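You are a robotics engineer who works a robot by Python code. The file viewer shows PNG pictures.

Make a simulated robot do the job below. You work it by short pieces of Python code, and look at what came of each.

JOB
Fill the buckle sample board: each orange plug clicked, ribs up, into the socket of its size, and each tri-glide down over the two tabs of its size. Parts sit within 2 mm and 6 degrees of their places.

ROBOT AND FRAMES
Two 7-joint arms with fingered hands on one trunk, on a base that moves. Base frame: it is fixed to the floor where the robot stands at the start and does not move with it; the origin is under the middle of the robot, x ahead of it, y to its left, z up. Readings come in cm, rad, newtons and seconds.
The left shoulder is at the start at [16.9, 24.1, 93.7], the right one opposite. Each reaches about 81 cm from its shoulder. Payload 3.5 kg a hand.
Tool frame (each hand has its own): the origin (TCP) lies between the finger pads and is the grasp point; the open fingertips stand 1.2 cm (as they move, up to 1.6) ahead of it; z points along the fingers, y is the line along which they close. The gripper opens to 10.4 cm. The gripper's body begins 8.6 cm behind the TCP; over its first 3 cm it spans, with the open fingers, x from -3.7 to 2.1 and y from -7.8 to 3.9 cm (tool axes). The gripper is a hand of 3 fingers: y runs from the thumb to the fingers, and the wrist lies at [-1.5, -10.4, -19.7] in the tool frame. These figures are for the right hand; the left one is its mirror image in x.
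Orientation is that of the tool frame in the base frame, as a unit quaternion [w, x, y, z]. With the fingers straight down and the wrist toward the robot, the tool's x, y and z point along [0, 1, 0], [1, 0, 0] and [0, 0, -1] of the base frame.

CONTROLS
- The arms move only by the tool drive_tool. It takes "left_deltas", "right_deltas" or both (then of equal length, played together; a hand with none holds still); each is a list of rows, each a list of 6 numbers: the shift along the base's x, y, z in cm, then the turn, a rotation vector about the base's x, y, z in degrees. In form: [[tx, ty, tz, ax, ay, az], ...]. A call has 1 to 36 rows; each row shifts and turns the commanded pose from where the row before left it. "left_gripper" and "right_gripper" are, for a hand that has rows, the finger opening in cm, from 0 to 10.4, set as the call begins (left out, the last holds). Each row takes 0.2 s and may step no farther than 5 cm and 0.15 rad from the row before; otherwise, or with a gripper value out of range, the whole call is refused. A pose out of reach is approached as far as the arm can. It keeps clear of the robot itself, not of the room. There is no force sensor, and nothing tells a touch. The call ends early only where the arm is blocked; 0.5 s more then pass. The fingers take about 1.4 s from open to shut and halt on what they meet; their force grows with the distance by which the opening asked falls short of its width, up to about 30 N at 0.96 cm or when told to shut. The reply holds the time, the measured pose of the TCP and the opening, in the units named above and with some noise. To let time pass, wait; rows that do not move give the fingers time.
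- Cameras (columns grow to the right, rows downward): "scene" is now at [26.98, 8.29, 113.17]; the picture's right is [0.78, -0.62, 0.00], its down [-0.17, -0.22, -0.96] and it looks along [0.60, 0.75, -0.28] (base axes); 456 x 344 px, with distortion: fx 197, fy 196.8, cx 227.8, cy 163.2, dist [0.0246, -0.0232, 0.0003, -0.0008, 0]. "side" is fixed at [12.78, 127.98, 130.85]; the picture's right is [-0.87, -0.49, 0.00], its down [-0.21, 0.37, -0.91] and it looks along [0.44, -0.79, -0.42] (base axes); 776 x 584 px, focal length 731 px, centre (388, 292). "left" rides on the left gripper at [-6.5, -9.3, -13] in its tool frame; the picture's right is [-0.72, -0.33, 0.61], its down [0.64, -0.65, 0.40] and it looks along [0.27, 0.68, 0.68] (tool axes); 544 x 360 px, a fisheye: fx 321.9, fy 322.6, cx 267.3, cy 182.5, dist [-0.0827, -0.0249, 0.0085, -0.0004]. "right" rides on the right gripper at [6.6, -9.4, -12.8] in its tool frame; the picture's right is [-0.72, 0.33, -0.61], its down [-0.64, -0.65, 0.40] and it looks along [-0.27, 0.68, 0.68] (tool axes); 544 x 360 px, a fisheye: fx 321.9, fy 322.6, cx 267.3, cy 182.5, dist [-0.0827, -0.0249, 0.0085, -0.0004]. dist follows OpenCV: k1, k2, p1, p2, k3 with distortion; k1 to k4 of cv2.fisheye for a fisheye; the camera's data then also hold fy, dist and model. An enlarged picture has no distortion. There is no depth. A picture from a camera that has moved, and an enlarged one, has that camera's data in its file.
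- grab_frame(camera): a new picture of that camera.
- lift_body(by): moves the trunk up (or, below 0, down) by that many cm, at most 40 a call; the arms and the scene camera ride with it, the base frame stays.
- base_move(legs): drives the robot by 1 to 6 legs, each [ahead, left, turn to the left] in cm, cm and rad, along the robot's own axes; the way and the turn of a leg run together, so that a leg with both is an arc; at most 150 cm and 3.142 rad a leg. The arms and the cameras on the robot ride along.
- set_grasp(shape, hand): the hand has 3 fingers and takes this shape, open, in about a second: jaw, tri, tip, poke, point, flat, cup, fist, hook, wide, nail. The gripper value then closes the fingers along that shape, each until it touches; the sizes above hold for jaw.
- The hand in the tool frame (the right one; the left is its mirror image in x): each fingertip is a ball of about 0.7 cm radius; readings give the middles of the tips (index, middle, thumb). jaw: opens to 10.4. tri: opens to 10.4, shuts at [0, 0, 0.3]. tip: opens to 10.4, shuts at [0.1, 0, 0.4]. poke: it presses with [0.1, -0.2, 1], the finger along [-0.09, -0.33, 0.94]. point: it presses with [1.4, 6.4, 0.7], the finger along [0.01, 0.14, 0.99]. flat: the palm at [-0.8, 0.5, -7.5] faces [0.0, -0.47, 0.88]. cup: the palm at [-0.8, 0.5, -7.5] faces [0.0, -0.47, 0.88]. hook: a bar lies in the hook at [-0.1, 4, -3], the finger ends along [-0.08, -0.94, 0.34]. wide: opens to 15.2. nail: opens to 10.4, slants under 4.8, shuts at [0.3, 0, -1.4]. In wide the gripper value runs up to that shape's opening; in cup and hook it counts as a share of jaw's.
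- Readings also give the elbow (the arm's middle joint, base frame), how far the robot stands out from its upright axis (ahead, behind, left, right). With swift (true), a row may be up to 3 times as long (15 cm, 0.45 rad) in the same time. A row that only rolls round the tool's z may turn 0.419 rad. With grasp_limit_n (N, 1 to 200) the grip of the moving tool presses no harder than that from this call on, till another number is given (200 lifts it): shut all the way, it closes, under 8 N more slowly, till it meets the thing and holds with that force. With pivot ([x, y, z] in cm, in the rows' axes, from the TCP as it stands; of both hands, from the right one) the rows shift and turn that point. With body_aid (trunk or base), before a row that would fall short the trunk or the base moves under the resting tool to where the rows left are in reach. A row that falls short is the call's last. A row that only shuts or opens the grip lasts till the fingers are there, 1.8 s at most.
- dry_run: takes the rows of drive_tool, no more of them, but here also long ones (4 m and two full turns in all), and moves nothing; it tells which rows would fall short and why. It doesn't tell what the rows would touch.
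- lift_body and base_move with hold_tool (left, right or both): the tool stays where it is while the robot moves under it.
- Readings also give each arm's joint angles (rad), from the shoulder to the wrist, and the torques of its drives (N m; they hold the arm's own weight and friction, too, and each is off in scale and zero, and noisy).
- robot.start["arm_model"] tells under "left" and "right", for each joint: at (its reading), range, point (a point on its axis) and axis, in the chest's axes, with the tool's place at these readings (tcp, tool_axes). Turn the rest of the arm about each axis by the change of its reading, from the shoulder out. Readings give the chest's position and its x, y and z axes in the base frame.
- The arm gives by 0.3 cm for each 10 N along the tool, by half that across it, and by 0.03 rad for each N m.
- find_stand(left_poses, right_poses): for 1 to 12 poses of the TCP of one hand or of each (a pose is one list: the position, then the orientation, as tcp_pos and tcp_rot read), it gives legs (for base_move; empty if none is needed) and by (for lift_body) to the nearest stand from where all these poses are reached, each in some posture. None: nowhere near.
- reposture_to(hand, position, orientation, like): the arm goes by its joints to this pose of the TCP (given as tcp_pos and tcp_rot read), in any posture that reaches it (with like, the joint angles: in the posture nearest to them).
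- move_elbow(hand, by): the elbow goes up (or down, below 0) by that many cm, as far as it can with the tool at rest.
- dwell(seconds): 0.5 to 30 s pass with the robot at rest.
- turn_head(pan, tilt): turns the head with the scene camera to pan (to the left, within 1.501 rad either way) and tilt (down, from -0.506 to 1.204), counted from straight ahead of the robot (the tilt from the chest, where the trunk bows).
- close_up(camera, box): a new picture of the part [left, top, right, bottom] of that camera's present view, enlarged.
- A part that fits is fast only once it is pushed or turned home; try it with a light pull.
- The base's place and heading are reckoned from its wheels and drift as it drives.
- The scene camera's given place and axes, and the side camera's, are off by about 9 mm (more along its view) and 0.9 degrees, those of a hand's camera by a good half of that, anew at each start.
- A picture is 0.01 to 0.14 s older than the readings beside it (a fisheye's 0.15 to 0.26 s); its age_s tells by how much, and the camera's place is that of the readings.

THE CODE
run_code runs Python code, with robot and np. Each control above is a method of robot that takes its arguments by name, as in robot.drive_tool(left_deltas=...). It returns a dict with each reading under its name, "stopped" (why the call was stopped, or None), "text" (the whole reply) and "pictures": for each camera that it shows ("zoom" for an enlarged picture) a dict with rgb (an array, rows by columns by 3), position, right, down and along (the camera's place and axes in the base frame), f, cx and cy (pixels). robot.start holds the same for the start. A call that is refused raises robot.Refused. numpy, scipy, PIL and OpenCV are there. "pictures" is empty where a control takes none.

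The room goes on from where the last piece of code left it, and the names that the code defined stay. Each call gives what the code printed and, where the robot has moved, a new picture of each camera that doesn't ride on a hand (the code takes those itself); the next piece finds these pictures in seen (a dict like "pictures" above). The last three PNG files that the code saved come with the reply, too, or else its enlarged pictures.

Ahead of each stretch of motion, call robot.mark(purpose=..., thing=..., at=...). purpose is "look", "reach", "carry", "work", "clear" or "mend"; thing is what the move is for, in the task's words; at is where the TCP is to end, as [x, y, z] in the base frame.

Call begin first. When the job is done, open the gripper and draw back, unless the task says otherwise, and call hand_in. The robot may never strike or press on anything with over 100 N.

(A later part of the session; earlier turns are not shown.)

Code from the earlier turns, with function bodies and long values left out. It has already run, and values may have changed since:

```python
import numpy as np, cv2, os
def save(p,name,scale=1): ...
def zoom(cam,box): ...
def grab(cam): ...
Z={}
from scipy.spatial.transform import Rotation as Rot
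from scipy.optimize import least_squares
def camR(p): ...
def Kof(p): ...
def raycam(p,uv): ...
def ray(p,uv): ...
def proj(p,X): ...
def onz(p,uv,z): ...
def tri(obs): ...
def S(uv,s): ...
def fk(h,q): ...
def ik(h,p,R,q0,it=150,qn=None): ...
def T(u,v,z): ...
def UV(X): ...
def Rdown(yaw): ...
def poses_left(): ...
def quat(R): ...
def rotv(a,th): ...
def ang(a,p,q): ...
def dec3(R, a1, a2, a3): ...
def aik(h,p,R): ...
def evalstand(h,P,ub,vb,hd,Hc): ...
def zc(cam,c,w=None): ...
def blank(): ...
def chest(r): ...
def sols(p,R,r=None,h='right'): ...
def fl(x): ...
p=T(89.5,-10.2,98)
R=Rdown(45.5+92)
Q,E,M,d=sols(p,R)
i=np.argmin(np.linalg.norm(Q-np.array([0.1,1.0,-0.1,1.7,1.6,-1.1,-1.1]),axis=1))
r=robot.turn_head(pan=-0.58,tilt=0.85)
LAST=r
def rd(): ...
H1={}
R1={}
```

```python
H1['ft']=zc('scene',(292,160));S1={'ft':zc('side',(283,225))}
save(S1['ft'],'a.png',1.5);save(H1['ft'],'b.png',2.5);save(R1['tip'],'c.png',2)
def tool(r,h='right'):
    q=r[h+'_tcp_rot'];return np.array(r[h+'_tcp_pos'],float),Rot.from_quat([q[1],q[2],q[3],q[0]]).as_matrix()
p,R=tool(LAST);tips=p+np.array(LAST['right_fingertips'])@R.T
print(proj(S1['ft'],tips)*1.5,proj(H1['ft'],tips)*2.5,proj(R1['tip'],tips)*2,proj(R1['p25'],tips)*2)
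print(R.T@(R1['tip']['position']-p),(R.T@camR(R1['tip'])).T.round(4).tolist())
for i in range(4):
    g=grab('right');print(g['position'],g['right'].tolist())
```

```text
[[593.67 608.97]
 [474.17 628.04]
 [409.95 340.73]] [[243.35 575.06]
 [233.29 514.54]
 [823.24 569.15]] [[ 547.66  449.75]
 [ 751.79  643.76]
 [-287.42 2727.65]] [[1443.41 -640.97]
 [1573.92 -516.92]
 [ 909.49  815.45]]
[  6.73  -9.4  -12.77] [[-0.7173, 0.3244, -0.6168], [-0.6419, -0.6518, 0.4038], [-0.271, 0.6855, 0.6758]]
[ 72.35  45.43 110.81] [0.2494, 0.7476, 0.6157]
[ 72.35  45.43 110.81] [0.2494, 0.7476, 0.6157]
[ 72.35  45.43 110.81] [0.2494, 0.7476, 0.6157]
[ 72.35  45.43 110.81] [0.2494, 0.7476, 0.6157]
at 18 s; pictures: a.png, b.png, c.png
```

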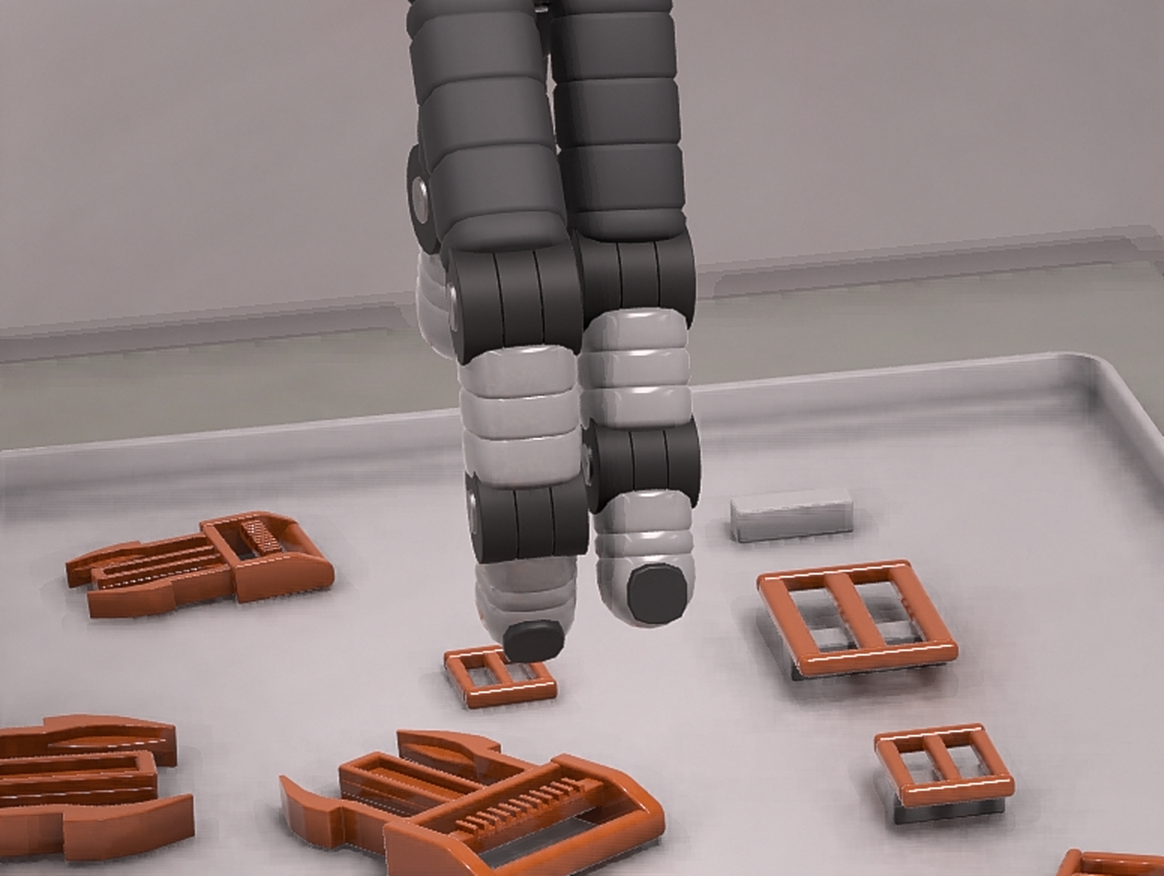

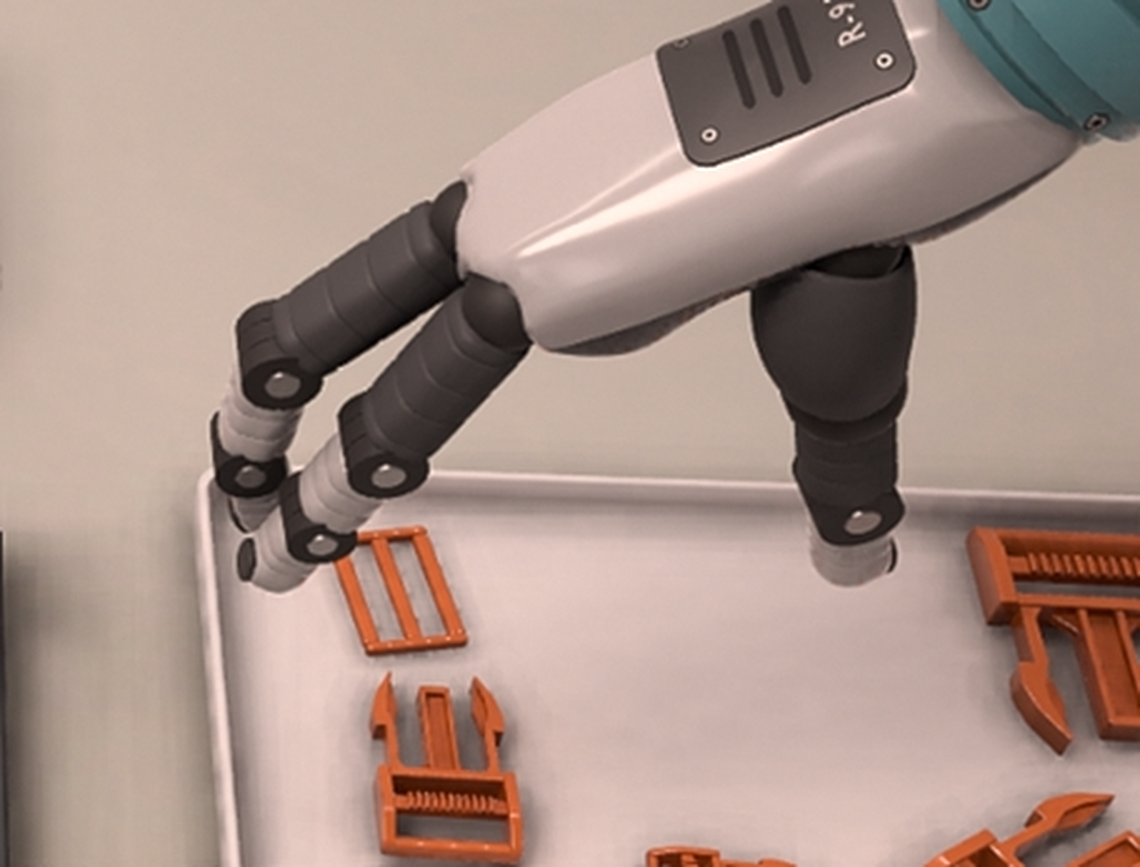

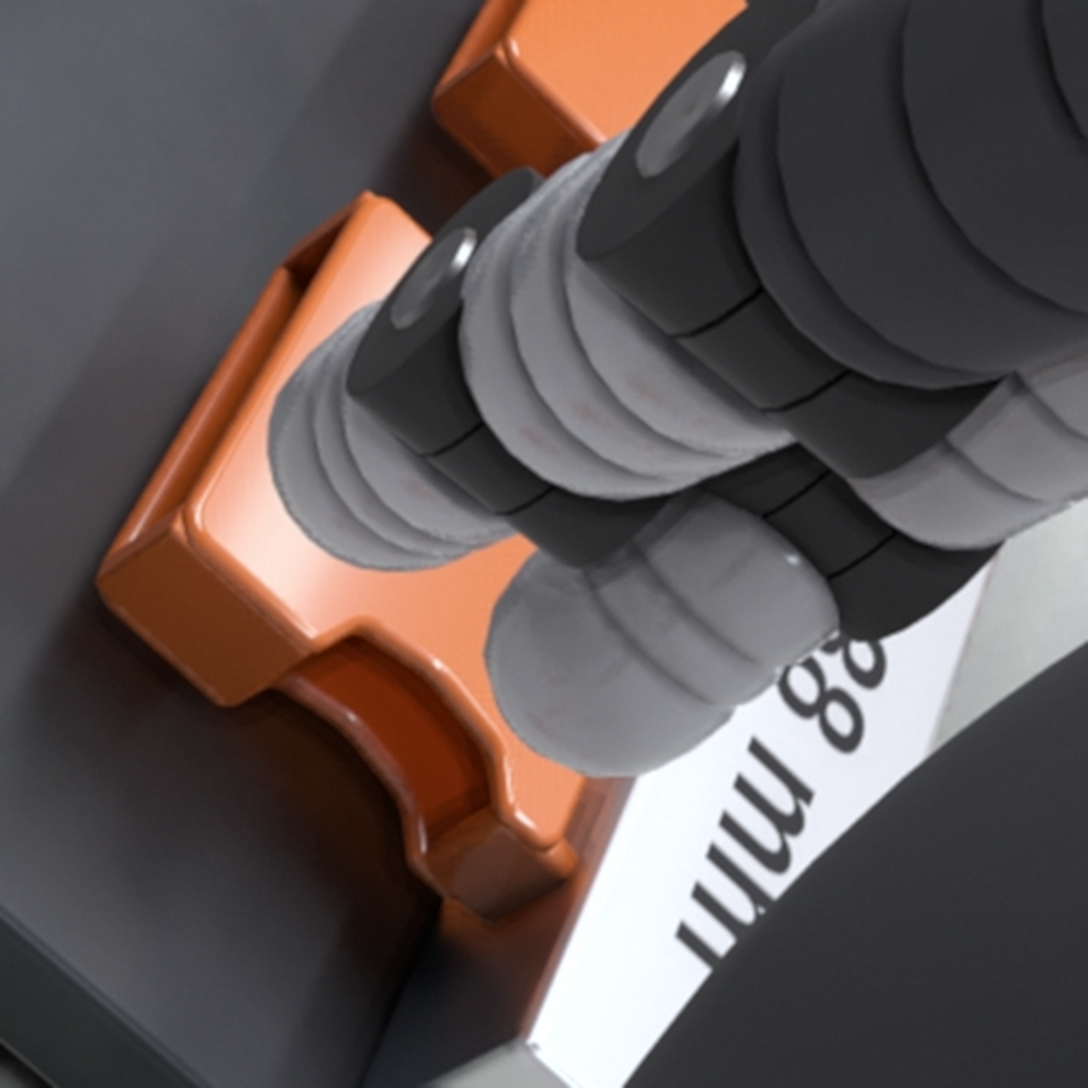

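```python
PAR={};PRI={};OBS=[]
def par(k,v,s=None):
    if k not in PAR: PAR[k]=np.atleast_1d(np.array(v,float))
    if s is not None: PRI[k]=(np.atleast_1d(np.array(v,float)),np.atleast_1d(np.array(s,float))*np.ones(len(PAR[k])))
def corr(p,cam,P=None,extra=None):
    P=P or PAR;d=P['cam_'+cam].copy()
    if extra: d=d+P[extra]
    Rc=camR(p);U_,_,Vt=np.linalg.svd(Rc);Rc=U_@Vt
    q=dict(p);q['position']=p['position']+Rc@d[:3];Rc=Rc@cv2.Rodrigues(np.radians(d[3:]))[0]
    q['right'],q['down'],q['along']=Rc.T;return q
par('cam_side',np.zeros(6),[2,2,2,2,2,2]);par('cam_scene',np.zeros(6),[.6,.6,1,.7,.7,.7]);par('cam_scene0',np.zeros(6),[2,2,2,2,2,2]);par('cam_right',np.zeros(6),[.35,.35,.6,.4,.4,.4])
def Rz(d): a=np.radians(d);return np.array([[np.cos(a),-np.sin(a),0],[np.sin(a),np.cos(a),0],[0,0,1]])
RT=Rz(45.5)
def B(P,x): # board frame -> base
    b=P['board'];return RT@(Rz(b[2])@np.array(x,float)+[b[0],b[1],0])
par('board',[76.4,-1.1,0]);par('zb',86.5);par('zp',87);par('bsz',[21.8,39.4]);par('zr',86.5);par('ryaw',0);par('ztray',85.8)
SZ=[15,20,25,32,38]
for s,v in zip(SZ,[34,27,20,13,5]): par(f'ped{s}',[3.5,v,1+s/60,s/20])
SG={'FL':(-1,1),'FR':(-1,-1),'BL':(1,1),'BR':(1,-1)}
def pedc(s,c): return lambda P:B(P,[P[f'ped{s}'][0]+SG[c][0]*P[f'ped{s}'][2],P[f'ped{s}'][1]+SG[c][1]*P[f'ped{s}'][3],P['zp'][0]])
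for k,v in [(1,-11.4),(2,-17.6),(5,-37)]:par(f'rest{k}',[80.3,v,1,.35])
def restc(k,c): return lambda P:RT@(np.r_[P[f'rest{k}'][:2],P['zr']]+Rz(P['ryaw'][0])@[SG[c][0]*P[f'rest{k}'][2],SG[c][1]*P[f'rest{k}'][3],0])
def brd(c): return lambda P:B(P,[(SG[c][0]>0)*P['bsz'][0],(SG[c][1]>0)*P['bsz'][1],P['zb'][0]])
def free(k,x0):
    par(k,x0);return lambda P:RT@P[k]
def ob(p,cam,sc,uv,f,sig=2.,name='',extra=None): OBS.append((p,cam,np.array(uv,float)/sc,f,sig/sc,name,extra))
def obs4(p,cam,sc,fn,k,d,sig=2.,extra=None):
    for c,uv in d.items():ob(p,cam,sc,uv,fn(k,c),sig,f'{k}{c}',extra)
obs4(Z['h'],'side',1.5,pedc,38,dict(BR=(268,135),FR=(468,107),BL=(339,266),FL=(547,236)))
obs4(Z['h'],'side',1.5,pedc,32,dict(BR=(431,415),FR=(626,385),BL=(500,542),FL=(701,510)))
obs4(Z['h'],'side',1.5,pedc,25,dict(BR=(626,745),FR=(809,714),BL=(691,862),FL=(876,828)))
obs4(Z['g'],'side',1.5,pedc,20,dict(BR=(361,194),FR=(535,165),BL=(424,304),FL=(598,270)))
obs4(Z['g'],'side',1.5,pedc,15,dict(BR=(636,662),BL=(694,762),FL=(850,727)))
obs4(R1['tab'],'right',2,pedc,38,dict(FR=(282,771),FL=(438,648),BR=(454,927),BL=(589,791)))
obs4(R1['tab'],'right',2,pedc,32,dict(FR=(579,546),FL=(675,467),BR=(704,670),BL=(791,584)))
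obs4(R1['tab'],'right',2,pedc,25,dict(FR=(799,382),FL=(862,332),BR=(892,476),BL=(944,424)))
obs4(R1['tab'],'right',2,pedc,20,dict(FR=(965,256),FL=(1003,223),BR=(1035,327),BL=(1068,296)))
for s,d in {38:dict(FL=(898,619),FR=(999,623)),32:dict(FL=(708,605),FR=(794,609)),25:dict(FL=(524,593),FR=(588,595)),20:dict(FL=(339,579),FR=(390,581)),15:dict(FL=(157,567),FR=(193,569))}.items():obs4(H1['bw'],'scene',2.5,pedc,s,d)
obs4(Z['b'],'side',1.5,restc,1,dict(BR=(697,735),FR=(872,712),BL=(707,757),FL=(884,733)),3)
obs4(Z['b'],'side',1.5,restc,2,dict(BR=(637,558),FR=(742,545),BL=(648,576),FL=(753,563)),3)
obs4(Z['b'],'side',1.5,restc,5,dict(BR=(385,116),FR=(511,103),BL=(392,133),FL=(518,118)),3)
obs4(R1['rest'],'right',2,restc,1,dict(FL=(855,227),FR=(817,262),BL=(983,320),BR=(952,354)))
obs4(R1['rest'],'right',2,restc,2,dict(FL=(505,572),FR=(452,626),BL=(616,636),BR=(563,690)),3)
obs4(H1['t1'],'scene',2.5,restc,1,dict(BL=(339,612),BR=(373,612),FL=(355,722),FR=(391,722)))
obs4(H1['t1'],'scene',2.5,restc,2,dict(BL=(640,646),BR=(675,645),FL=(654,715),FR=(690,714)))
obs4(H1['t2'],'scene',2.5,restc,5,dict(BL=(958,607),BR=(992,607)))
for p,cam,sc,c,uv in [(Z['h'],'side',1.5,'FR',(543,31)),(Z['d'],'side',1,'FL',(715,491)),(Z['d'],'side',1,'BR',(56,80)),(H1['bw'],'scene',2.5,'FL',(33,627)),(H1['bw'],'scene',2.5,'FR',(1079,682)),(H1['bw'],'scene',2.5,'BR',(1069,234)),(R1['tab'],'right',2,'FL',(1082,24)),(R1['tab'],'right',2,'FR',(2,797))]:
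    ob(p,cam,sc,uv,brd(c),2.5,'b'+c)
f=free('p25L',[91,-9,86.8]);ob(Z['c'],'side',1.5,(686,336),f,2,'p25L');ob(R1['p25'],'right',2,(747,275),f,3,'p25L');ob(H1['t1'],'scene',2.5,(213,245),f,2,'p25L')
f=free('p25R',[91,-12,86.8]);ob(Z['c'],'side',1.5,(660,246),f,2,'p25R');ob(R1['p25'],'right',2,(592,537),f,3,'p25R');ob(H1['t1'],'scene',2.5,(353,251),f,2,'p25R')
f=free('g25c',[77.8,-18.7,86]);ob(Z['b'],'side',1.5,(836,538),f,2,'g25');ob(R1['rest'],'right',2,(256,618),f,4,'g25');ob(H1['t2'],'scene',2.5,(112,728),f,2,'g25')
f=free('g15c',[87,-31,86]);ob(Z['b'],'side',1.5,(134,305),f,2,'g15');ob(H1['t2'],'scene',2.5,(586,383),f,2,'g15')
f=free('p38t',[92,-26,86.6]);ob(Z['a'],'side',1.5,(528,389),f,2,'p38t');ob(H1['t1'],'scene',2.5,(910,217),f,3,'p38t')
def tipf(r,i):
    p,R=tool(r);X=p+R@np.array(r['right_fingertips'][i]);return lambda P:X
ob(S1['ft'],'side',1.5,(645,580),tipf(LAST,0),4,'idx');ob(S1['ft'],'side',1.5,(526,603),tipf(LAST,1),4,'mid')
ob(H1['ft'],'scene',2.5,(278,562),tipf(LAST,0),3,'idx');ob(H1['ft'],'scene',2.5,(848,550),tipf(LAST,2),3,'thumb')
ob(R1['tip'],'right',2,(396,443),tipf(LAST,0),8,'idx');ob(R1['tip'],'right',2,(612,651),tipf(LAST,1),8,'mid')
EXTRA=[]
def solve(keys=None,verbose=True,thr=2.5):
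    keys=keys or list(PAR);n=[len(PAR[k]) for k in keys];off=np.r_[0,np.cumsum(n)]
    def un(x):
        P=dict(PAR)
        for i,k in enumerate(keys):P[k]=x[off[i]:off[i+1]]
        return P
    grp={}
    for i,o in enumerate(OBS):grp.setdefault((id(o[0]),o[1],o[6]),[]).append(i)
    def res(x):
        P=un(x);r=np.zeros((len(OBS),2))
        for (_,cam,ex),ii in grp.items():
            q=corr(OBS[ii[0]][0],cam,P,ex)
            r[ii]=(proj(q,[OBS[i][3](P) for i in ii])-[OBS[i][2] for i in ii])/np.array([OBS[i][4] for i in ii])[:,None]
        return np.r_[r.ravel(),np.concatenate([(P[k]-m)/s for k,(m,s) in PRI.items()]),np.concatenate([[0]]+[np.atleast_1d(f(P)) for f in EXTRA])]
    o=least_squares(res,np.concatenate([PAR[k] for k in keys]),loss='soft_l1',f_scale=2,max_nfev=25)
    PAR.update(un(o.x));r=o.fun[:2*len(OBS)].reshape(-1,2)
    C=np.linalg.pinv(o.jac.T@o.jac);sd=np.sqrt(np.diag(C))
    print('rms',np.sqrt((r**2).mean()).round(2),[(OBS[i][1],OBS[i][5],r[i].round(1).tolist()) for i in range(len(OBS)) if np.abs(r[i]).max()>thr])
    if verbose:
        for i,k in enumerate(keys):
            if verbose is True or any(k.startswith(v) for v in verbose):print(k,PAR[k],sd[off[i]:off[i+1]])
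solve();blank()
```

```text
rms 0.69 [('right', '25FL', [-2.9, 0.7]), ('scene', 'p25R', [-5.3, -0.5])]
cam_side [-0.06 -0.13  0.54 -0.29 -0.46 -0.21] [0.43 0.16 0.64 0.1  0.25 0.21]
cam_scene [-0.29  0.04 -0.96  0.03 -0.53  0.76] [0.26 0.29 0.4  0.26 0.23 0.2 ]
cam_scene0 [ 0. -0.  0. -0.  0.  0.] [2. 2. 2. 2. 2. 2.]
cam_right [ 0.83 -0.06  0.71 -0.16  0.23 -0.06] [0.09 0.08 0.12 0.19 0.2  0.23]
board [77.13  0.2   0.62] [0.1  0.09 0.27]
zb [86.68] [0.1]
zp [87.26] [0.09]
bsz [21.6  39.33] [0.18 0.28]
zr [86.16] [0.1]
ryaw [0.65] [0.52]
ztray [86.92] [0.]
ped15 [ 3.35 34.5   0.81  0.72] [0.05 0.23 0.01 0.02]
ped20 [ 3.35 27.09  0.97  0.97] [0.04 0.18 0.01 0.02]
ped25 [ 3.36 19.66  1.12  1.24] [0.04 0.13 0.01 0.02]
ped32 [ 3.35 12.22  1.3   1.59] [0.03 0.09 0.01 0.02]
ped38 [3.35 4.8  1.43 1.89] [0.03 0.05 0.01 0.02]
rest1 [ 81.09 -10.97   1.3    0.38] [0.07 0.07 0.01 0.01]
rest2 [ 81.17 -17.34   0.81   0.38] [0.08 0.09 0.01 0.01]
rest5 [ 81.36 -37.27   1.13   0.36] [0.15 0.22 0.03 0.03]
p25L [91.97 -8.77 86.51] [0.06 0.05 0.09]
p25R [ 91.95 -11.75  86.52] [0.06 0.06 0.09]
g25c [ 78.69 -18.56  85.72] [0.09 0.11 0.11]
g15c [ 87.89 -31.02  85.77] [0.13 0.18 0.11]
p38t [ 93.88 -25.54  86.33] [0.12 0.15 0.11]
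at 18 s; pictures: z.png
```

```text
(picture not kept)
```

```python
from PIL import ImageDraw
def ortho(p,cam,u,v,z,w,h=None,ppc=100,grid=1.,yaw=0):
    h=h or w;q=corr(p,cam)
    xs=(np.arange(int(w*ppc))+.5)/ppc-w/2;ys=(np.arange(int(h*ppc))+.5)/ppc-h/2
    X,Y=np.meshgrid(xs,ys);L=np.stack([-Y,-X,0*X],-1).reshape(-1,3)@Rz(yaw).T+[u,v,z]
    m=(proj(q,L@RT.T)-0.5).reshape(X.shape+(2,)).astype('f4')
    im=cv2.remap(p['rgb'],m[...,0],m[...,1],cv2.INTER_CUBIC).copy()
    if grid:
        for g in np.arange(-20,20,grid):
            x=int((g+w/2)*ppc);y=int((g+h/2)*ppc)
            if 0<=x<im.shape[1]: im[::4,x]=(0,0,255) if abs(g)>1e-6 else (0,160,0)
            if 0<=y<im.shape[0]: im[y,::4]=(0,0,255) if abs(g)>1e-6 else (0,160,0)
    return im
a=[ortho(R1['p25'],'right',91.96,-10.26,86.4,4.5,7,ppc=90),ortho(H1['t1'],'scene',91.96,-10.26,86.4,4.5,7,ppc=90),ortho(Z['c'],'side',91.96,-10.26,86.4,4.5,7,ppc=90)]
save(np.hstack(a),'a.png')
a=[ortho(H1['t1'],'scene',97.9,-27.3,86.6,6,9,ppc=80,yaw=180),ortho(Z['a'],'side',97.9,-27.3,86.6,6,9,ppc=80,yaw=180)]
save(np.hstack(a),'b.png')
```

```text
at 18 s; pictures: a.png, b.png
```

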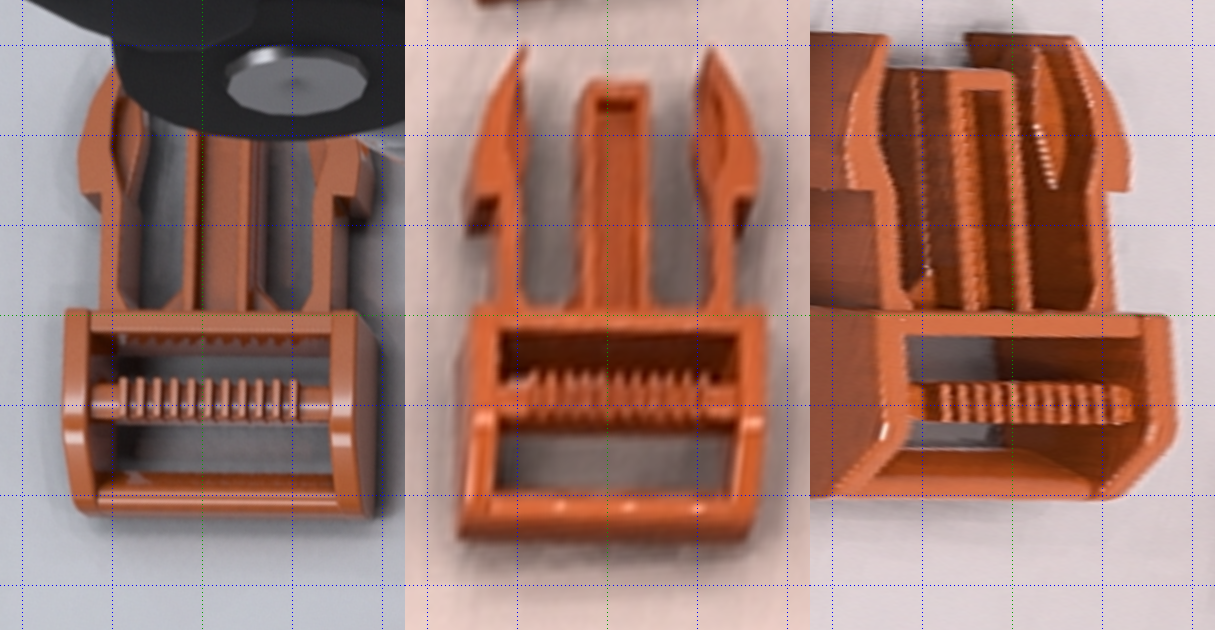

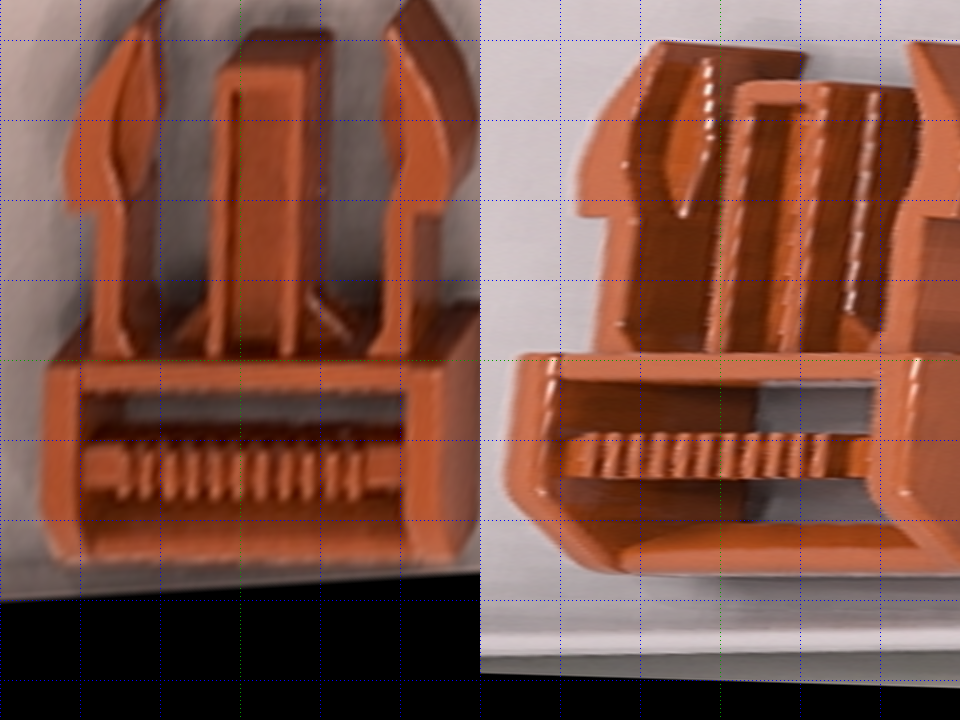

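```python
from scipy.ndimage import map_coordinates,gaussian_filter
import itertools
_D=np.array([d for d in itertools.product([0,1],repeat=3) if any(d)],float);_D/=np.linalg.norm(_D,axis=1,keepdims=True)
_S=np.array(list(itertools.product([-1,1],repeat=3)),float)
def rbox(c,h,r):
    h=np.array(h,float);return (np.array(c)+(_S[:,None,:]*((h-r)+r*_D[None]))).reshape(-1,3)
PN='W H Lf Lt Hr ws Hs Lb wb Hb Lp wt Ht wg Lg Hg dz bul'.split()
def plug_parts(s):
    W,H,Lf,Lt,Hr,ws,Hs,Lb,wb,Hb,Lp,wt,Ht,wg,Lg,Hg,dz,bul=s
    r=Hr/2;prof=[(0,-H/2),(0,H/2),(-Lt+0.08,H/2),(-Lt-0.08,H/2-0.04)]+[(-Lf+r+r*np.cos(a),-H/2+r+r*np.sin(a)) for a in np.radians([115,150,180,210,240,270])]
    e=0.03
    parts=[np.array([(x,y*W,z) for x,z in prof for y in(-1,1)])]
    th=0.07*Lp;Lh=Lp-Lb
    for g in(-1,1):
        parts.append(np.array([(x,g*y,dz+k*Hs/2) for x in(-0.05,Lb+0.05) for y in(ws,ws-th) for k in(-1,1)]))
        pl=[(0,wb-0.02,Hb),(0.25,wb,Hb),(0.62,wb+(wt-wb)*(0.5-bul),(Hb+Ht)/2+0.1*(Hb-Ht)),(1,wt,Ht),(1,wt-0.04,Ht),(0.35,ws-th,Hb),(0,ws-th,Hb)]
        parts.append(np.array([(Lb+t*Lh,g*y,dz+k*h/2) for t,y,h in pl for k in(-1,1)]))
    parts.append(np.array([(x,y*wg,dz+k*h/2) for x,h in((-0.05,Hs),(Lg,Hg)) for y in(-1,1) for k in(-1,1)]))
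    return parts
def glide_parts(s): # long axis y
    a,b,t,e,w,tb=s  # half width (x), half length (y), thickness, end bar width, long bar width, long bar thickness
    P=[rbox((0,g*(b-e/2),0),(a,e/2,t/2),0.42*min(e,t)) for g in(-1,1)]
    P+=[rbox((x,0,0),(w/2,b-e/4,tb/2),0.42*min(w,tb)) for x in(-(a-w/2-0.01),0,a-w/2-0.01)]
    return P
def sock_parts(s): # origin mouth centre, x inward
    W,H,L1,L2,L3=s
    return [rbox((L1/2,0,0),(L1/2,W,H/2),0.08),rbox(((L2+L3)/2,0,0),((L3-L2)/2,W,H/2),0.08)]
def poseR(x): return Rz(x[3])@Rot.from_euler('YX',[x[4],x[5]],degrees=True).as_matrix()
def place(parts,x):
    R=RT@poseR(x);t=RT@np.array(x[:3]);return [v@R.T+t for v in parts]
def orange(p):
    if '_o' not in p:
        a=p['rgb'].astype(float)+12;p['_o']=gaussian_filter((a[...,0]-a[...,2])/(a[...,0]+a[...,2]),0.6)
        p['_l']=gaussian_filter(a[...,0]-1.6*a[...,2],0.7)
    return p['_o'],p['_l']
def silh(q,parts,step=5):
    U=[proj(q,v) for v in parts];Hh=[cv2.convexHull(u.astype('f4'),returnPoints=False).ravel() for u in U];out=[]
    for i,(u,h) in enumerate(zip(U,Hh)):
        c=u.mean(0);acc=step/2
        for a,b in zip(h,np.roll(h,-1)):
            d=u[b]-u[a];L=np.linalg.norm(d)
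            if L<1e-6:continue
            n=np.array([d[1],-d[0]])/L
            if n@(u[a]-c)<0:n=-n
            while acc<L:
                t=acc/L;x=u[a]+t*d;acc+=step
                if all(j==i or cv2.pointPolygonTest(U[j][Hh[j]].astype('f4'),tuple(map(float,x+n*1.5)),True)<-1.5 for j in range(len(U))): out.append((i,a,b,t,x,n))
            acc-=L
    return out
def match(p,q,parts,rng,step=5,mask=None):
    O,Lm=orange(p);Hh,Ww=O.shape;s=silh(q,parts,step);out=[]
    ts=np.arange(-rng-3,rng+3.01,0.25)
    for i,a,b,t,x,n in s:
        pts=x+ts[:,None]*n
        if pts.min()<1 or pts[:,0].max()>Ww-1 or pts[:,1].max()>Hh-1:continue
        if mask is not None and mask[int(x[1]),int(x[0])]:continue
        o=map_coordinates(O,[pts[:,1]-.5,pts[:,0]-.5],order=1);l=map_coordinates(Lm,[pts[:,1]-.5,pts[:,0]-.5],order=1)
        k=np.arange(12,len(ts)-12);ok=(o[k-11]>0.3)&(o[k+11]<0.25)
        if not ok.any():continue
        g=(l[k-3]-l[k+3])*ok*np.exp(-0.5*(ts[k]/(rng*1.2))**2)
        if g.max()<=4:continue
        j=k[g.argmax()];w=np.clip(l[j-6:j+5]-l[j-4:j+7],0,None)**2;tt=(w*ts[j-5:j+6]).sum()/max(w.sum(),1e-9)
        out.append((i,a,b,t,x+tt*n,n))
    return out
def mres(q,parts,m):
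    if not m:return np.zeros(0)
    X=np.array([parts[i][a]*(1-t)+parts[i][b]*t for i,a,b,t,_,_ in m])
    return ((proj(q,X)-np.array([k[4] for k in m]))*np.array([k[5] for k in m])).sum(1)
def fit(fn,x0,sd,views,rngs=(0.25,0.15,0.08,0.05),xp=None,step=5,quiet=False):
    # views: (pic,cam[,mask]); sd prior widths (0 = fixed)
    x=np.array(x0,float);sd=np.array(sd,float);fr=sd>0;xp=x.copy() if xp is None else np.array(xp,float)
    Q=[corr(v[0],v[1]) if v[1] else v[0] for v in views]
    for rg in rngs:
        parts=fn(x);c=parts[0].mean(0);ppc=[q['f']/((c-q['position'])@q['along']) for q in Q]
        M=[match(v[0],q,parts,max(2,rg*k),step,v[2] if len(v)>2 else None) for v,q,k in zip(views,Q,ppc)]
        def res(y):
            z=x.copy();z[fr]=y;pp=fn(z)
            return np.concatenate([mres(q,pp,m)/max(0.7,k*max(0.012,rg/6)) for q,m,k in zip(Q,M,ppc)]+[2*(y-xp[fr])/sd[fr]])
        o=least_squares(res,x[fr],loss='cauchy',f_scale=1.5,max_nfev=12);x[fr]=o.x
    e=np.zeros(len(x));e[fr]=2*np.sqrt(np.diag(np.linalg.pinv(o.jac.T@o.jac)))
    pp=fn(x)
    if not quiet:print('   n',[len(m) for m in M],'med mm',[round(float(np.median(np.abs(mres(q,pp,m)))/k*10),2) if m else None for q,m,k in zip(Q,M,ppc)])
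    return x,e
def over(p,cam,parts,size=420,pad=0.25,col=(0,255,0),more=(),box=None):
    q=corr(p,cam) if cam else p;u=proj(q,np.concatenate(parts) if box is None else box);lo=u.min(0);hi=u.max(0);c=(lo+hi)/2;w=(hi-lo).max()*(1+pad);s=size/w
    A=np.array([[s,0,size/2-s*c[0]+s*.5-.5],[0,s,size/2-s*c[1]+s*.5-.5]]);im=cv2.warpAffine(p['rgb'],A,(size,size),flags=cv2.INTER_CUBIC)
    for pp,cl in [(parts,col)]+list(more):
        if cl is None:continue
        for *_,x,n in silh(q,pp,4/s):
            y=(x-c)*s+size/2-.5;cv2.circle(im,(int(y[0]*16),int(y[1]*16)),12,cl,-1,cv2.LINE_AA,4)
    return im
s25=np.array([1.52,.98,2.15,1.35,.55,1.28,.78,1.35,1.58,.78,3.03,1.08,.62,.36,2.65,.7,0,.12])
fnp=lambda x:place(plug_parts(x[6:]),x[:6])
sdS=np.r_[np.full(16,0.15),0.05,0.1]
V25=[(R1['p25'],'right'),(H1['t1'],'scene'),(Z['c'],'side')]
x,e=fit(fnp,np.r_[91.96,-10.3,86.05,-0.5,0,0,s25],np.r_[.3,.3,.3,3,2,0,sdS],V25)
print(x[:6],e[:6]);print(dict(zip(PN,x[6:].round(2).tolist())));PL={25:x}
save(np.hstack([over(p,c,fnp(x),480) for p,c in V25]),'a.png')
```

```text
n [168, 69, 142] med mm [0.06, 0.69, 0.04]
[ 91.96 -10.27  86.03  -0.74   2.53   0.  ] [0.01 0.   0.01 0.15 0.25 0.  ]
{'W': 1.49, 'H': 0.98, 'Lf': 2.11, 'Lt': 1.3, 'Hr': 0.81, 'ws': 1.38, 'Hs': 0.5, 'Lb': 1.4, 'wb': 1.46, 'Hb': 0.71, 'Lp': 3.07, 'wt': 1.06, 'Ht': 0.59, 'wg': 0.28, 'Lg': 2.66, 'Hg': 0.53, 'dz': 0.0, 'bul': 0.16}
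at 18 s; pictures: a.png
```

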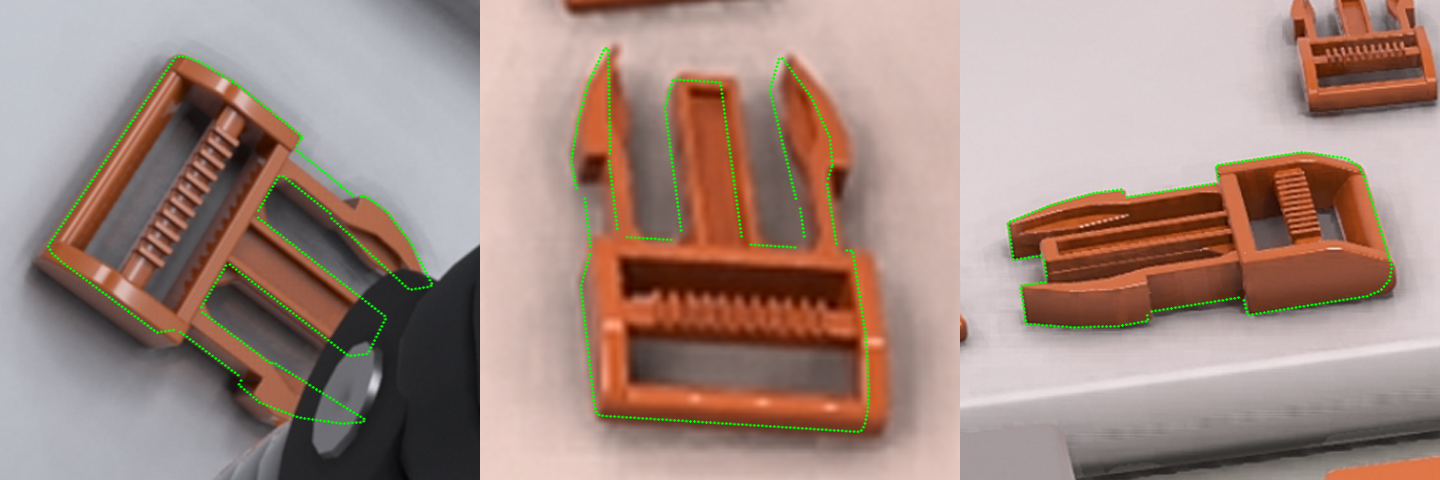

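```python
OBS[:]=[o for o in OBS if o[5] not in('p25R',)];PAR.pop('p25R',None)
solve(verbose=False)
s25=np.array([1.61,.98,2.15,1.35,.5,1.3,.72,1.38,1.56,.76,3.05,1.08,.6,.35,2.65,.62,0,.15])
sdS=np.r_[np.full(16,0.06),0.03,0.05]
x,e=fit(fnp,np.r_[91.96,-10.38,86.0,-0.5,0,0,s25],np.r_[.3,.3,.3,3,2,0,sdS],V25,rngs=(0.15,0.15,0.1,0.08,0.05,0.04))
print(x[:6],e[:6]);print(dict(zip(PN,x[6:].round(2).tolist())));PL={25:x}
save(np.hstack([over(p,c,fnp(x),480) for p,c in V25]),'a.png')
```

```text
code21:77: RuntimeWarning: invalid value encountered in sqrt
  C=np.linalg.pinv(o.jac.T@o.jac);sd=np.sqrt(np.diag(C))
rms 0.55 [('right', '25FL', [-2.8, 0.7])]
   n [162, 65, 143] med mm [0.07, 0.75, 0.04]
[ 91.93 -10.31  86.01  -0.65   2.53   0.  ] [0.01 0.   0.01 0.15 0.24 0.  ]
{'W': 1.49, 'H': 0.98, 'Lf': 2.11, 'Lt': 1.32, 'Hr': 0.81, 'ws': 1.38, 'Hs': 0.5, 'Lb': 1.42, 'wb': 1.46, 'Hb': 0.72, 'Lp': 3.07, 'wt': 1.06, 'Ht': 0.59, 'wg': 0.27, 'Lg': 2.66, 'Hg': 0.61, 'dz': 0.0, 'bul': 0.15}
at 18 s; pictures: a.png
```

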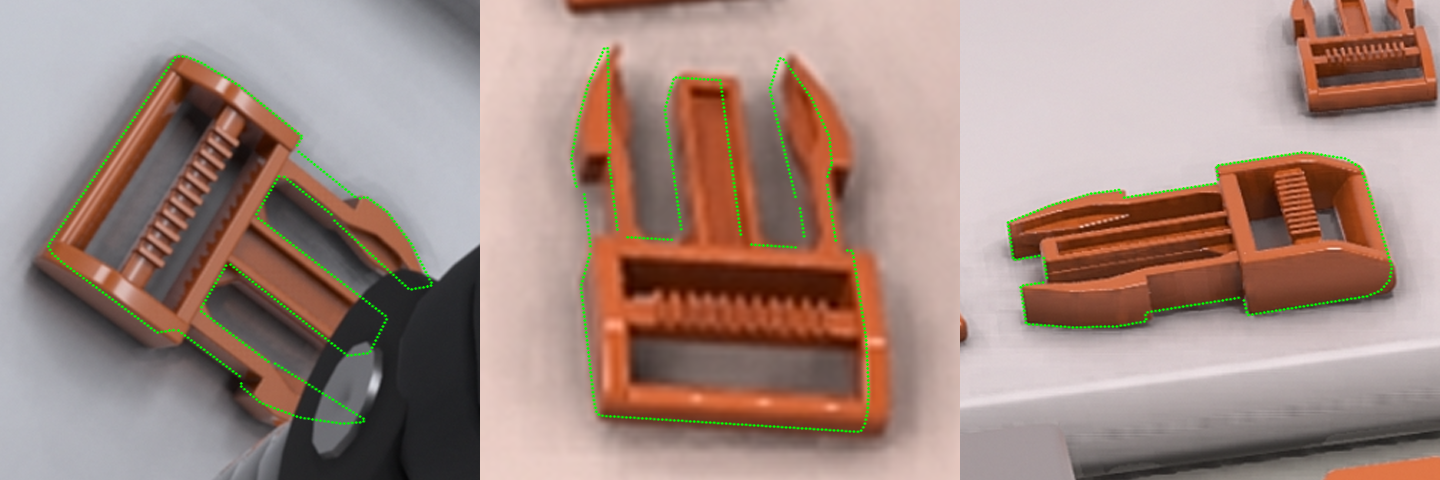

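```python
ims=[]
for p,c in V25:
    O,Lm=orange(p);pp=dict(p);pp['rgb']=cv2.applyColorMap(np.clip((O+0.1)/0.8*255,0,255).astype('u1'),cv2.COLORMAP_JET)[...,::-1].copy()
    ims.append(over(pp,c,fnp(x),480,col=None))
save(np.hstack(ims),'a.png')
print(R1['p25']['rgb'][250:270:2,228].tolist(),orange(R1['p25'])[0][250:270:2,228])
```

```text
[[97, 70, 65], [91, 66, 62], [81, 59, 56], [63, 48, 47], [45, 39, 40], [51, 47, 50], [58, 55, 57], [62, 60, 62], [70, 67, 70], [78, 74, 77]] [0.17 0.16 0.15 0.12 0.05 0.01 0.01 0.   0.   0.01]
at 18 s; pictures: a.png
```

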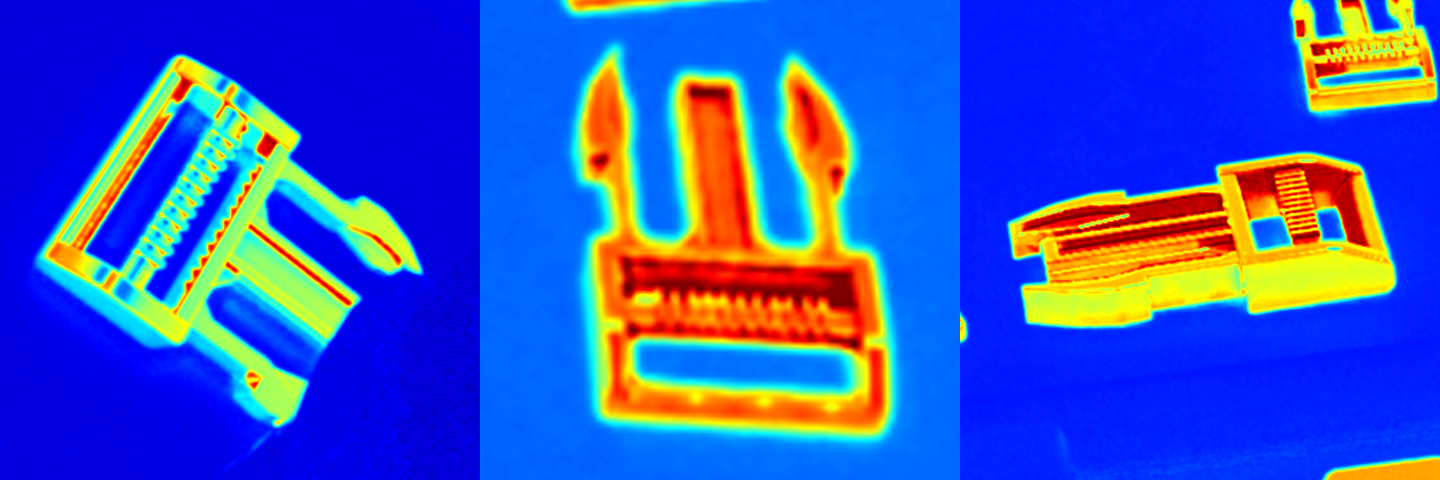

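```python
WB={}
for cam,p,(xx,yy) in [('right',R1['p25'],(100,100)),('scene',H1['t1'],(200,200)),('side',Z['c'],(300,80))]:
    m=p['rgb'][yy-10:yy+10,xx-10:xx+10].reshape(-1,3).mean(0);WB[cam]=m[0]/m[2];print(cam,m)
WB['scene0']=WB['scene']
def orange(p,cam):
    if '_o2' not in p:
        a=p['rgb'].astype(float);k=WB[cam];l=a[...,0]-k*a[...,2]
        p['_o2']=gaussian_filter(l/(a[...,0]+k*a[...,2]+20),0.6);p['_l2']=gaussian_filter(l,0.6)
    return p['_o2'],p['_l2']
def match(p,cam,q,parts,rng,step=5,mask=None):
    O,Lm=orange(p,cam);Hh,Ww=O.shape;s=silh(q,parts,step);out=[]
    w=12 if cam=='side' else 14
    ts=np.arange(-rng-w/4,rng+w/4+.01,0.25)
    for i,a,b,t,x,n in s:
        pts=x+ts[:,None]*n
        if pts.min()<1 or pts[:,0].max()>Ww-1 or pts[:,1].max()>Hh-1:continue
        if mask is not None and mask[int(x[1]),int(x[0])]:continue
        o=map_coordinates(O,[pts[:,1]-.5,pts[:,0]-.5],order=1);l=map_coordinates(Lm,[pts[:,1]-.5,pts[:,0]-.5],order=1)
        k=np.arange(w,len(ts)-w);ok=(o[k-w]>0.14)&(o[k+w]<0.075)
        if not ok.any():continue
        g=(l[k-3]-l[k+3])*ok*np.exp(-0.5*(ts[k]/(rng*1.2))**2)
        if g.max()<=3:continue
        j=k[g.argmax()];ww=np.clip(l[j-6:j+5]-l[j-4:j+7],0,None)**2;tt=(ww*ts[j-5:j+6]).sum()/max(ww.sum(),1e-9)
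        out.append((i,a,b,t,x+tt*n,n))
    return out
def vq(v): return corr(v[0],v[1],None,v[0].get('extra'))
def fit(fn,x0,sd,views,rngs=(0.25,0.15,0.08,0.05),xp=None,step=5,quiet=False):
    x=np.array(x0,float);sd=np.array(sd,float);fr=sd>0;xp=x.copy() if xp is None else np.array(xp,float)
    Q=[vq(v) for v in views]
    for rg in rngs:
        parts=fn(x);c=parts[0].mean(0);ppc=[q['f']/((c-q['position'])@q['along']) for q in Q]
        M=[match(v[0],v[1],q,parts,max(2,rg*k),step if v[1]!='scene' else 3,v[2] if len(v)>2 else None) for v,q,k in zip(views,Q,ppc)]
        def res(y):
            z=x.copy();z[fr]=y;pp=fn(z)
            return np.concatenate([mres(q,pp,m)/max(0.5,k*max(0.012,rg/6)) for q,m,k in zip(Q,M,ppc)]+[2*(y-xp[fr])/sd[fr]])
        o=least_squares(res,x[fr],loss='cauchy',f_scale=1.5,max_nfev=12);x[fr]=o.x
    e=np.zeros(len(x));e[fr]=2*np.sqrt(np.abs(np.diag(np.linalg.pinv(o.jac.T@o.jac))))
    pp=fn(x)
    if not quiet:print('   n',[len(m) for m in M],'med mm',[round(float(np.median(np.abs(mres(q,pp,m)))/k*10),2) if m else None for q,m,k in zip(Q,M,ppc)])
    return x,e
x,e=fit(fnp,np.r_[91.96,-10.38,86.0,-0.5,0,0,s25],np.r_[.3,.3,.3,3,2,0,sdS],V25,rngs=(0.2,0.15,0.1,0.08,0.05,0.04))
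print(x[:6],e[:6]);print(dict(zip(PN,x[6:].round(2).tolist())));PL={25:x}
save(np.hstack([over(p,c,fnp(x),480) for p,c in V25]),'a.png')
```

```text
right [193.34 196.29 203.94]
scene [231.96 204.04 195.89]
side [218.67 206.78 209.46]
   n [198, 122, 137] med mm [0.05, 0.52, 0.04]
[ 91.96 -10.4   85.98  -0.45   2.27   0.  ] [0.01 0.   0.01 0.1  0.22 0.  ]
{'W': 1.62, 'H': 0.84, 'Lf': 2.13, 'Lt': 1.35, 'Hr': 0.64, 'ws': 1.29, 'Hs': 0.59, 'Lb': 1.44, 'wb': 1.59, 'Hb': 0.57, 'Lp': 3.04, 'wt': 1.09, 'Ht': 0.58, 'wg': 0.36, 'Lg': 2.63, 'Hg': 0.63, 'dz': -0.01, 'bul': 0.17}
at 18 s; pictures: a.png
```

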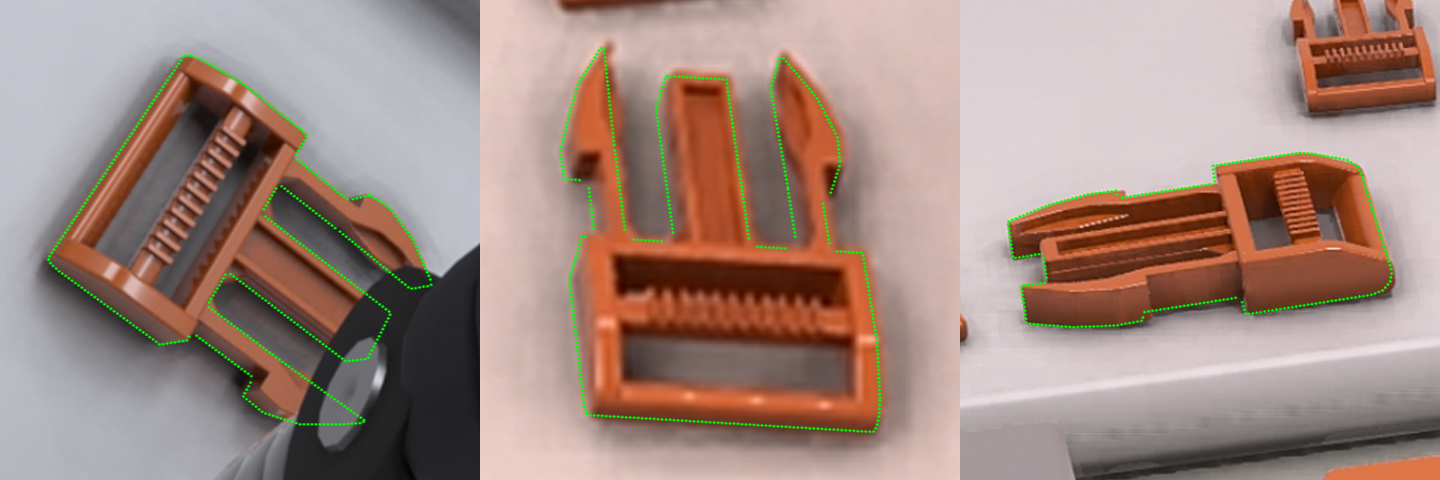

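```python
def scl(s,sz):
    k=sz/25;s=np.array(s,float).copy()
    for i,n in enumerate(PN):
        if n in('W','ws','wb','wt','wg'):s[i]*=k
        elif n!='bul':s[i]*=k**0.6
    return s
def uvz(p,cam,uv,sc,z): return UV(onz(corr(p,cam),S(uv,sc),z))
H1['t3']=zc('scene',(318,182));
base=PL[25][6:].copy();base[1]=0.88
init={20:(H1['t2'],[(775,229),(878,222)]),32:(H1['t2'],[(200,236),(328,355)]),15:(H1['t1'],[(556,328),(567,398)]),38:(H1['t1'],[(1042,78),(840,72)])}
VP={25:V25,20:[(H1['t2'],'scene'),(Z['a'],'side')],32:[(H1['t2'],'scene'),(Z['a'],'side')],15:[(H1['t1'],'scene'),(Z['a'],'side'),(R1['rest'],'right'),(R1['p25'],'right')],38:[(H1['t3'],'scene'),(Z['a'],'side')]}
ims=[]
for s,(p,uv) in init.items():
    sh=scl(base,s);a,b=uvz(p,'scene',uv,2.5,85.55+sh[1]);c=(a+b)/2;d=a-b;yaw=np.degrees(np.arctan2(d[1],d[0]))-90
    x,e=fit(fnp,np.r_[c[:2],85.55+sh[1]/2,yaw,2,0,sh],np.r_[.3,.3,.15,3,2,0,sdS*0.5],VP[s],rngs=(0.25,0.15,0.1,0.08,0.05));PL[s]=x
    print(s,np.linalg.norm(d)/2,x[:6],dict(zip(PN,x[6:].round(2).tolist())))
    ims.append(np.vstack([over(p,c,fnp(x),340) for p,c in VP[s][:2]]))
save(np.hstack(ims),'a.png')
fng=lambda x:place(glide_parts(x[6:]),x[:6])
H1['t4']=zc('scene',(305,205))
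GL={};VG={15:[(H1['t2'],'scene'),(Z['b'],'side')],20:[(H1['t2'],'scene'),(Z['b'],'side')],38:[(H1['t2'],'scene'),(Z['b'],'side')],25:[(H1['t2'],'scene'),(Z['b'],'side'),(R1['rest'],'right')],32:[(H1['ft'],'scene'),(Z['c'],'side')]}
gi={15:((586,383),85.72,0,.85),20:((317,615),86.33,0,1.0),38:((667,629),86.36,0,1.5),25:((112,728),85.72,-110,1.17),32:((399,590),85.75,-83,1.35)}
ims=[]
for s,(uv,z,yaw,a) in gi.items():
    c=uvz(VG[s][0][0],'scene',[uv],2.5,z)[0];k=(s/25)**.6
    x,e=fit(fng,np.r_[c,yaw,0,0,a,s/20+.3*k,.35*k,.28*k,.38*k,.3*k],np.r_[.3,.3,.15,5,0,0,.1,.1,.03,.03,.03,.03],VG[s],rngs=(0.2,0.15,0.1,0.08,0.05));GL[s]=x;print(s,x)
    ims.append(np.vstack([over(p,c,fng(x),280) for p,c in VG[s][:2]]))
save(np.hstack(ims),'b.png')
```

```text
n [81, 92] med mm [0.22, 0.04]
20 1.2472668975240804 [ 92.3  -37.73  85.89   9.04   2.41   0.  ] {'W': 1.3, 'H': 0.75, 'Lf': 1.87, 'Lt': 1.18, 'Hr': 0.57, 'ws': 1.04, 'Hs': 0.52, 'Lb': 1.26, 'wb': 1.28, 'Hb': 0.51, 'Lp': 2.66, 'wt': 0.87, 'Ht': 0.51, 'wg': 0.29, 'Lg': 2.33, 'Hg': 0.56, 'dz': -0.01, 'bul': 0.17}
   n [155, 137] med mm [0.32, 0.06]
32 1.8942161295424698 [ 89.23 -23.97  86.07 -56.05   2.14   0.  ] {'W': 2.01, 'H': 1.03, 'Lf': 2.57, 'Lt': 1.58, 'Hr': 0.74, 'ws': 1.66, 'Hs': 0.67, 'Lb': 1.65, 'wb': 2.02, 'Hb': 0.67, 'Lp': 3.53, 'wt': 1.34, 'Ht': 0.67, 'wg': 0.42, 'Lg': 3.07, 'Hg': 0.67, 'dz': -0.01, 'bul': 0.19}
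   n [62, 86, 112, 57] med mm [0.4, 0.11, 0.09, 0.02]
15 0.9783060359536048 [ 89.2  -16.55  85.85 -92.17   2.46   0.  ] {'W': 0.96, 'H': 0.68, 'Lf': 1.57, 'Lt': 0.99, 'Hr': 0.47, 'ws': 0.79, 'Hs': 0.06, 'Lb': 1.03, 'wb': 0.92, 'Hb': 0.4, 'Lp': 2.28, 'wt': 0.65, 'Ht': 0.11, 'wg': 0.22, 'Lg': 2.0, 'Hg': 0.1, 'dz': 0.17, 'bul': 0.17}
   n [168, 121] med mm [0.14, 0.03]
38 2.4776672294804234 [  97.97  -27.33   86.08 -179.9     2.48    0.  ] {'W': 2.47, 'H': 1.09, 'Lf': 2.59, 'Lt': 1.73, 'Hr': 1.14, 'ws': 1.96, 'Hs': 0.79, 'Lb': 1.85, 'wb': 2.41, 'Hb': 0.77, 'Lp': 3.92, 'wt': 1.66, 'Ht': 0.83, 'wg': 0.52, 'Lg': 3.39, 'Hg': 0.81, 'dz': -0.02, 'bul': 0.19}
   n [74, 61] med mm [0.32, 0.07]
15 [ 87.87 -31.08  85.74   4.58   0.     0.     0.82   1.05   0.38   0.21   0.24   0.22]
   n [108, 84] med mm [0.1, 0.03]
20 [ 81.19 -23.18  86.41   0.45   0.     0.     0.98   1.33   0.38   0.26   0.29   0.27]
   n [199, 131] med mm [0.05, 0.05]
38 [ 81.37 -30.47  86.39   0.63   0.     0.     1.44   2.23   0.38   0.28   0.43   0.39]
   n [128, 65, 203] med mm [0.13, 0.08, 0.02]
25 [  78.64  -18.6    85.7  -114.15    0.      0.      1.14    1.56    0.34    0.25    0.34    0.36]
   n [112, 179] med mm [0.03, 0.03]
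32 [ 98.2   -9.98  85.66 -79.29   0.     0.     1.33   1.94   0.3    0.28   0.42   0.35]
at 18 s; pictures: a.png, b.png
```

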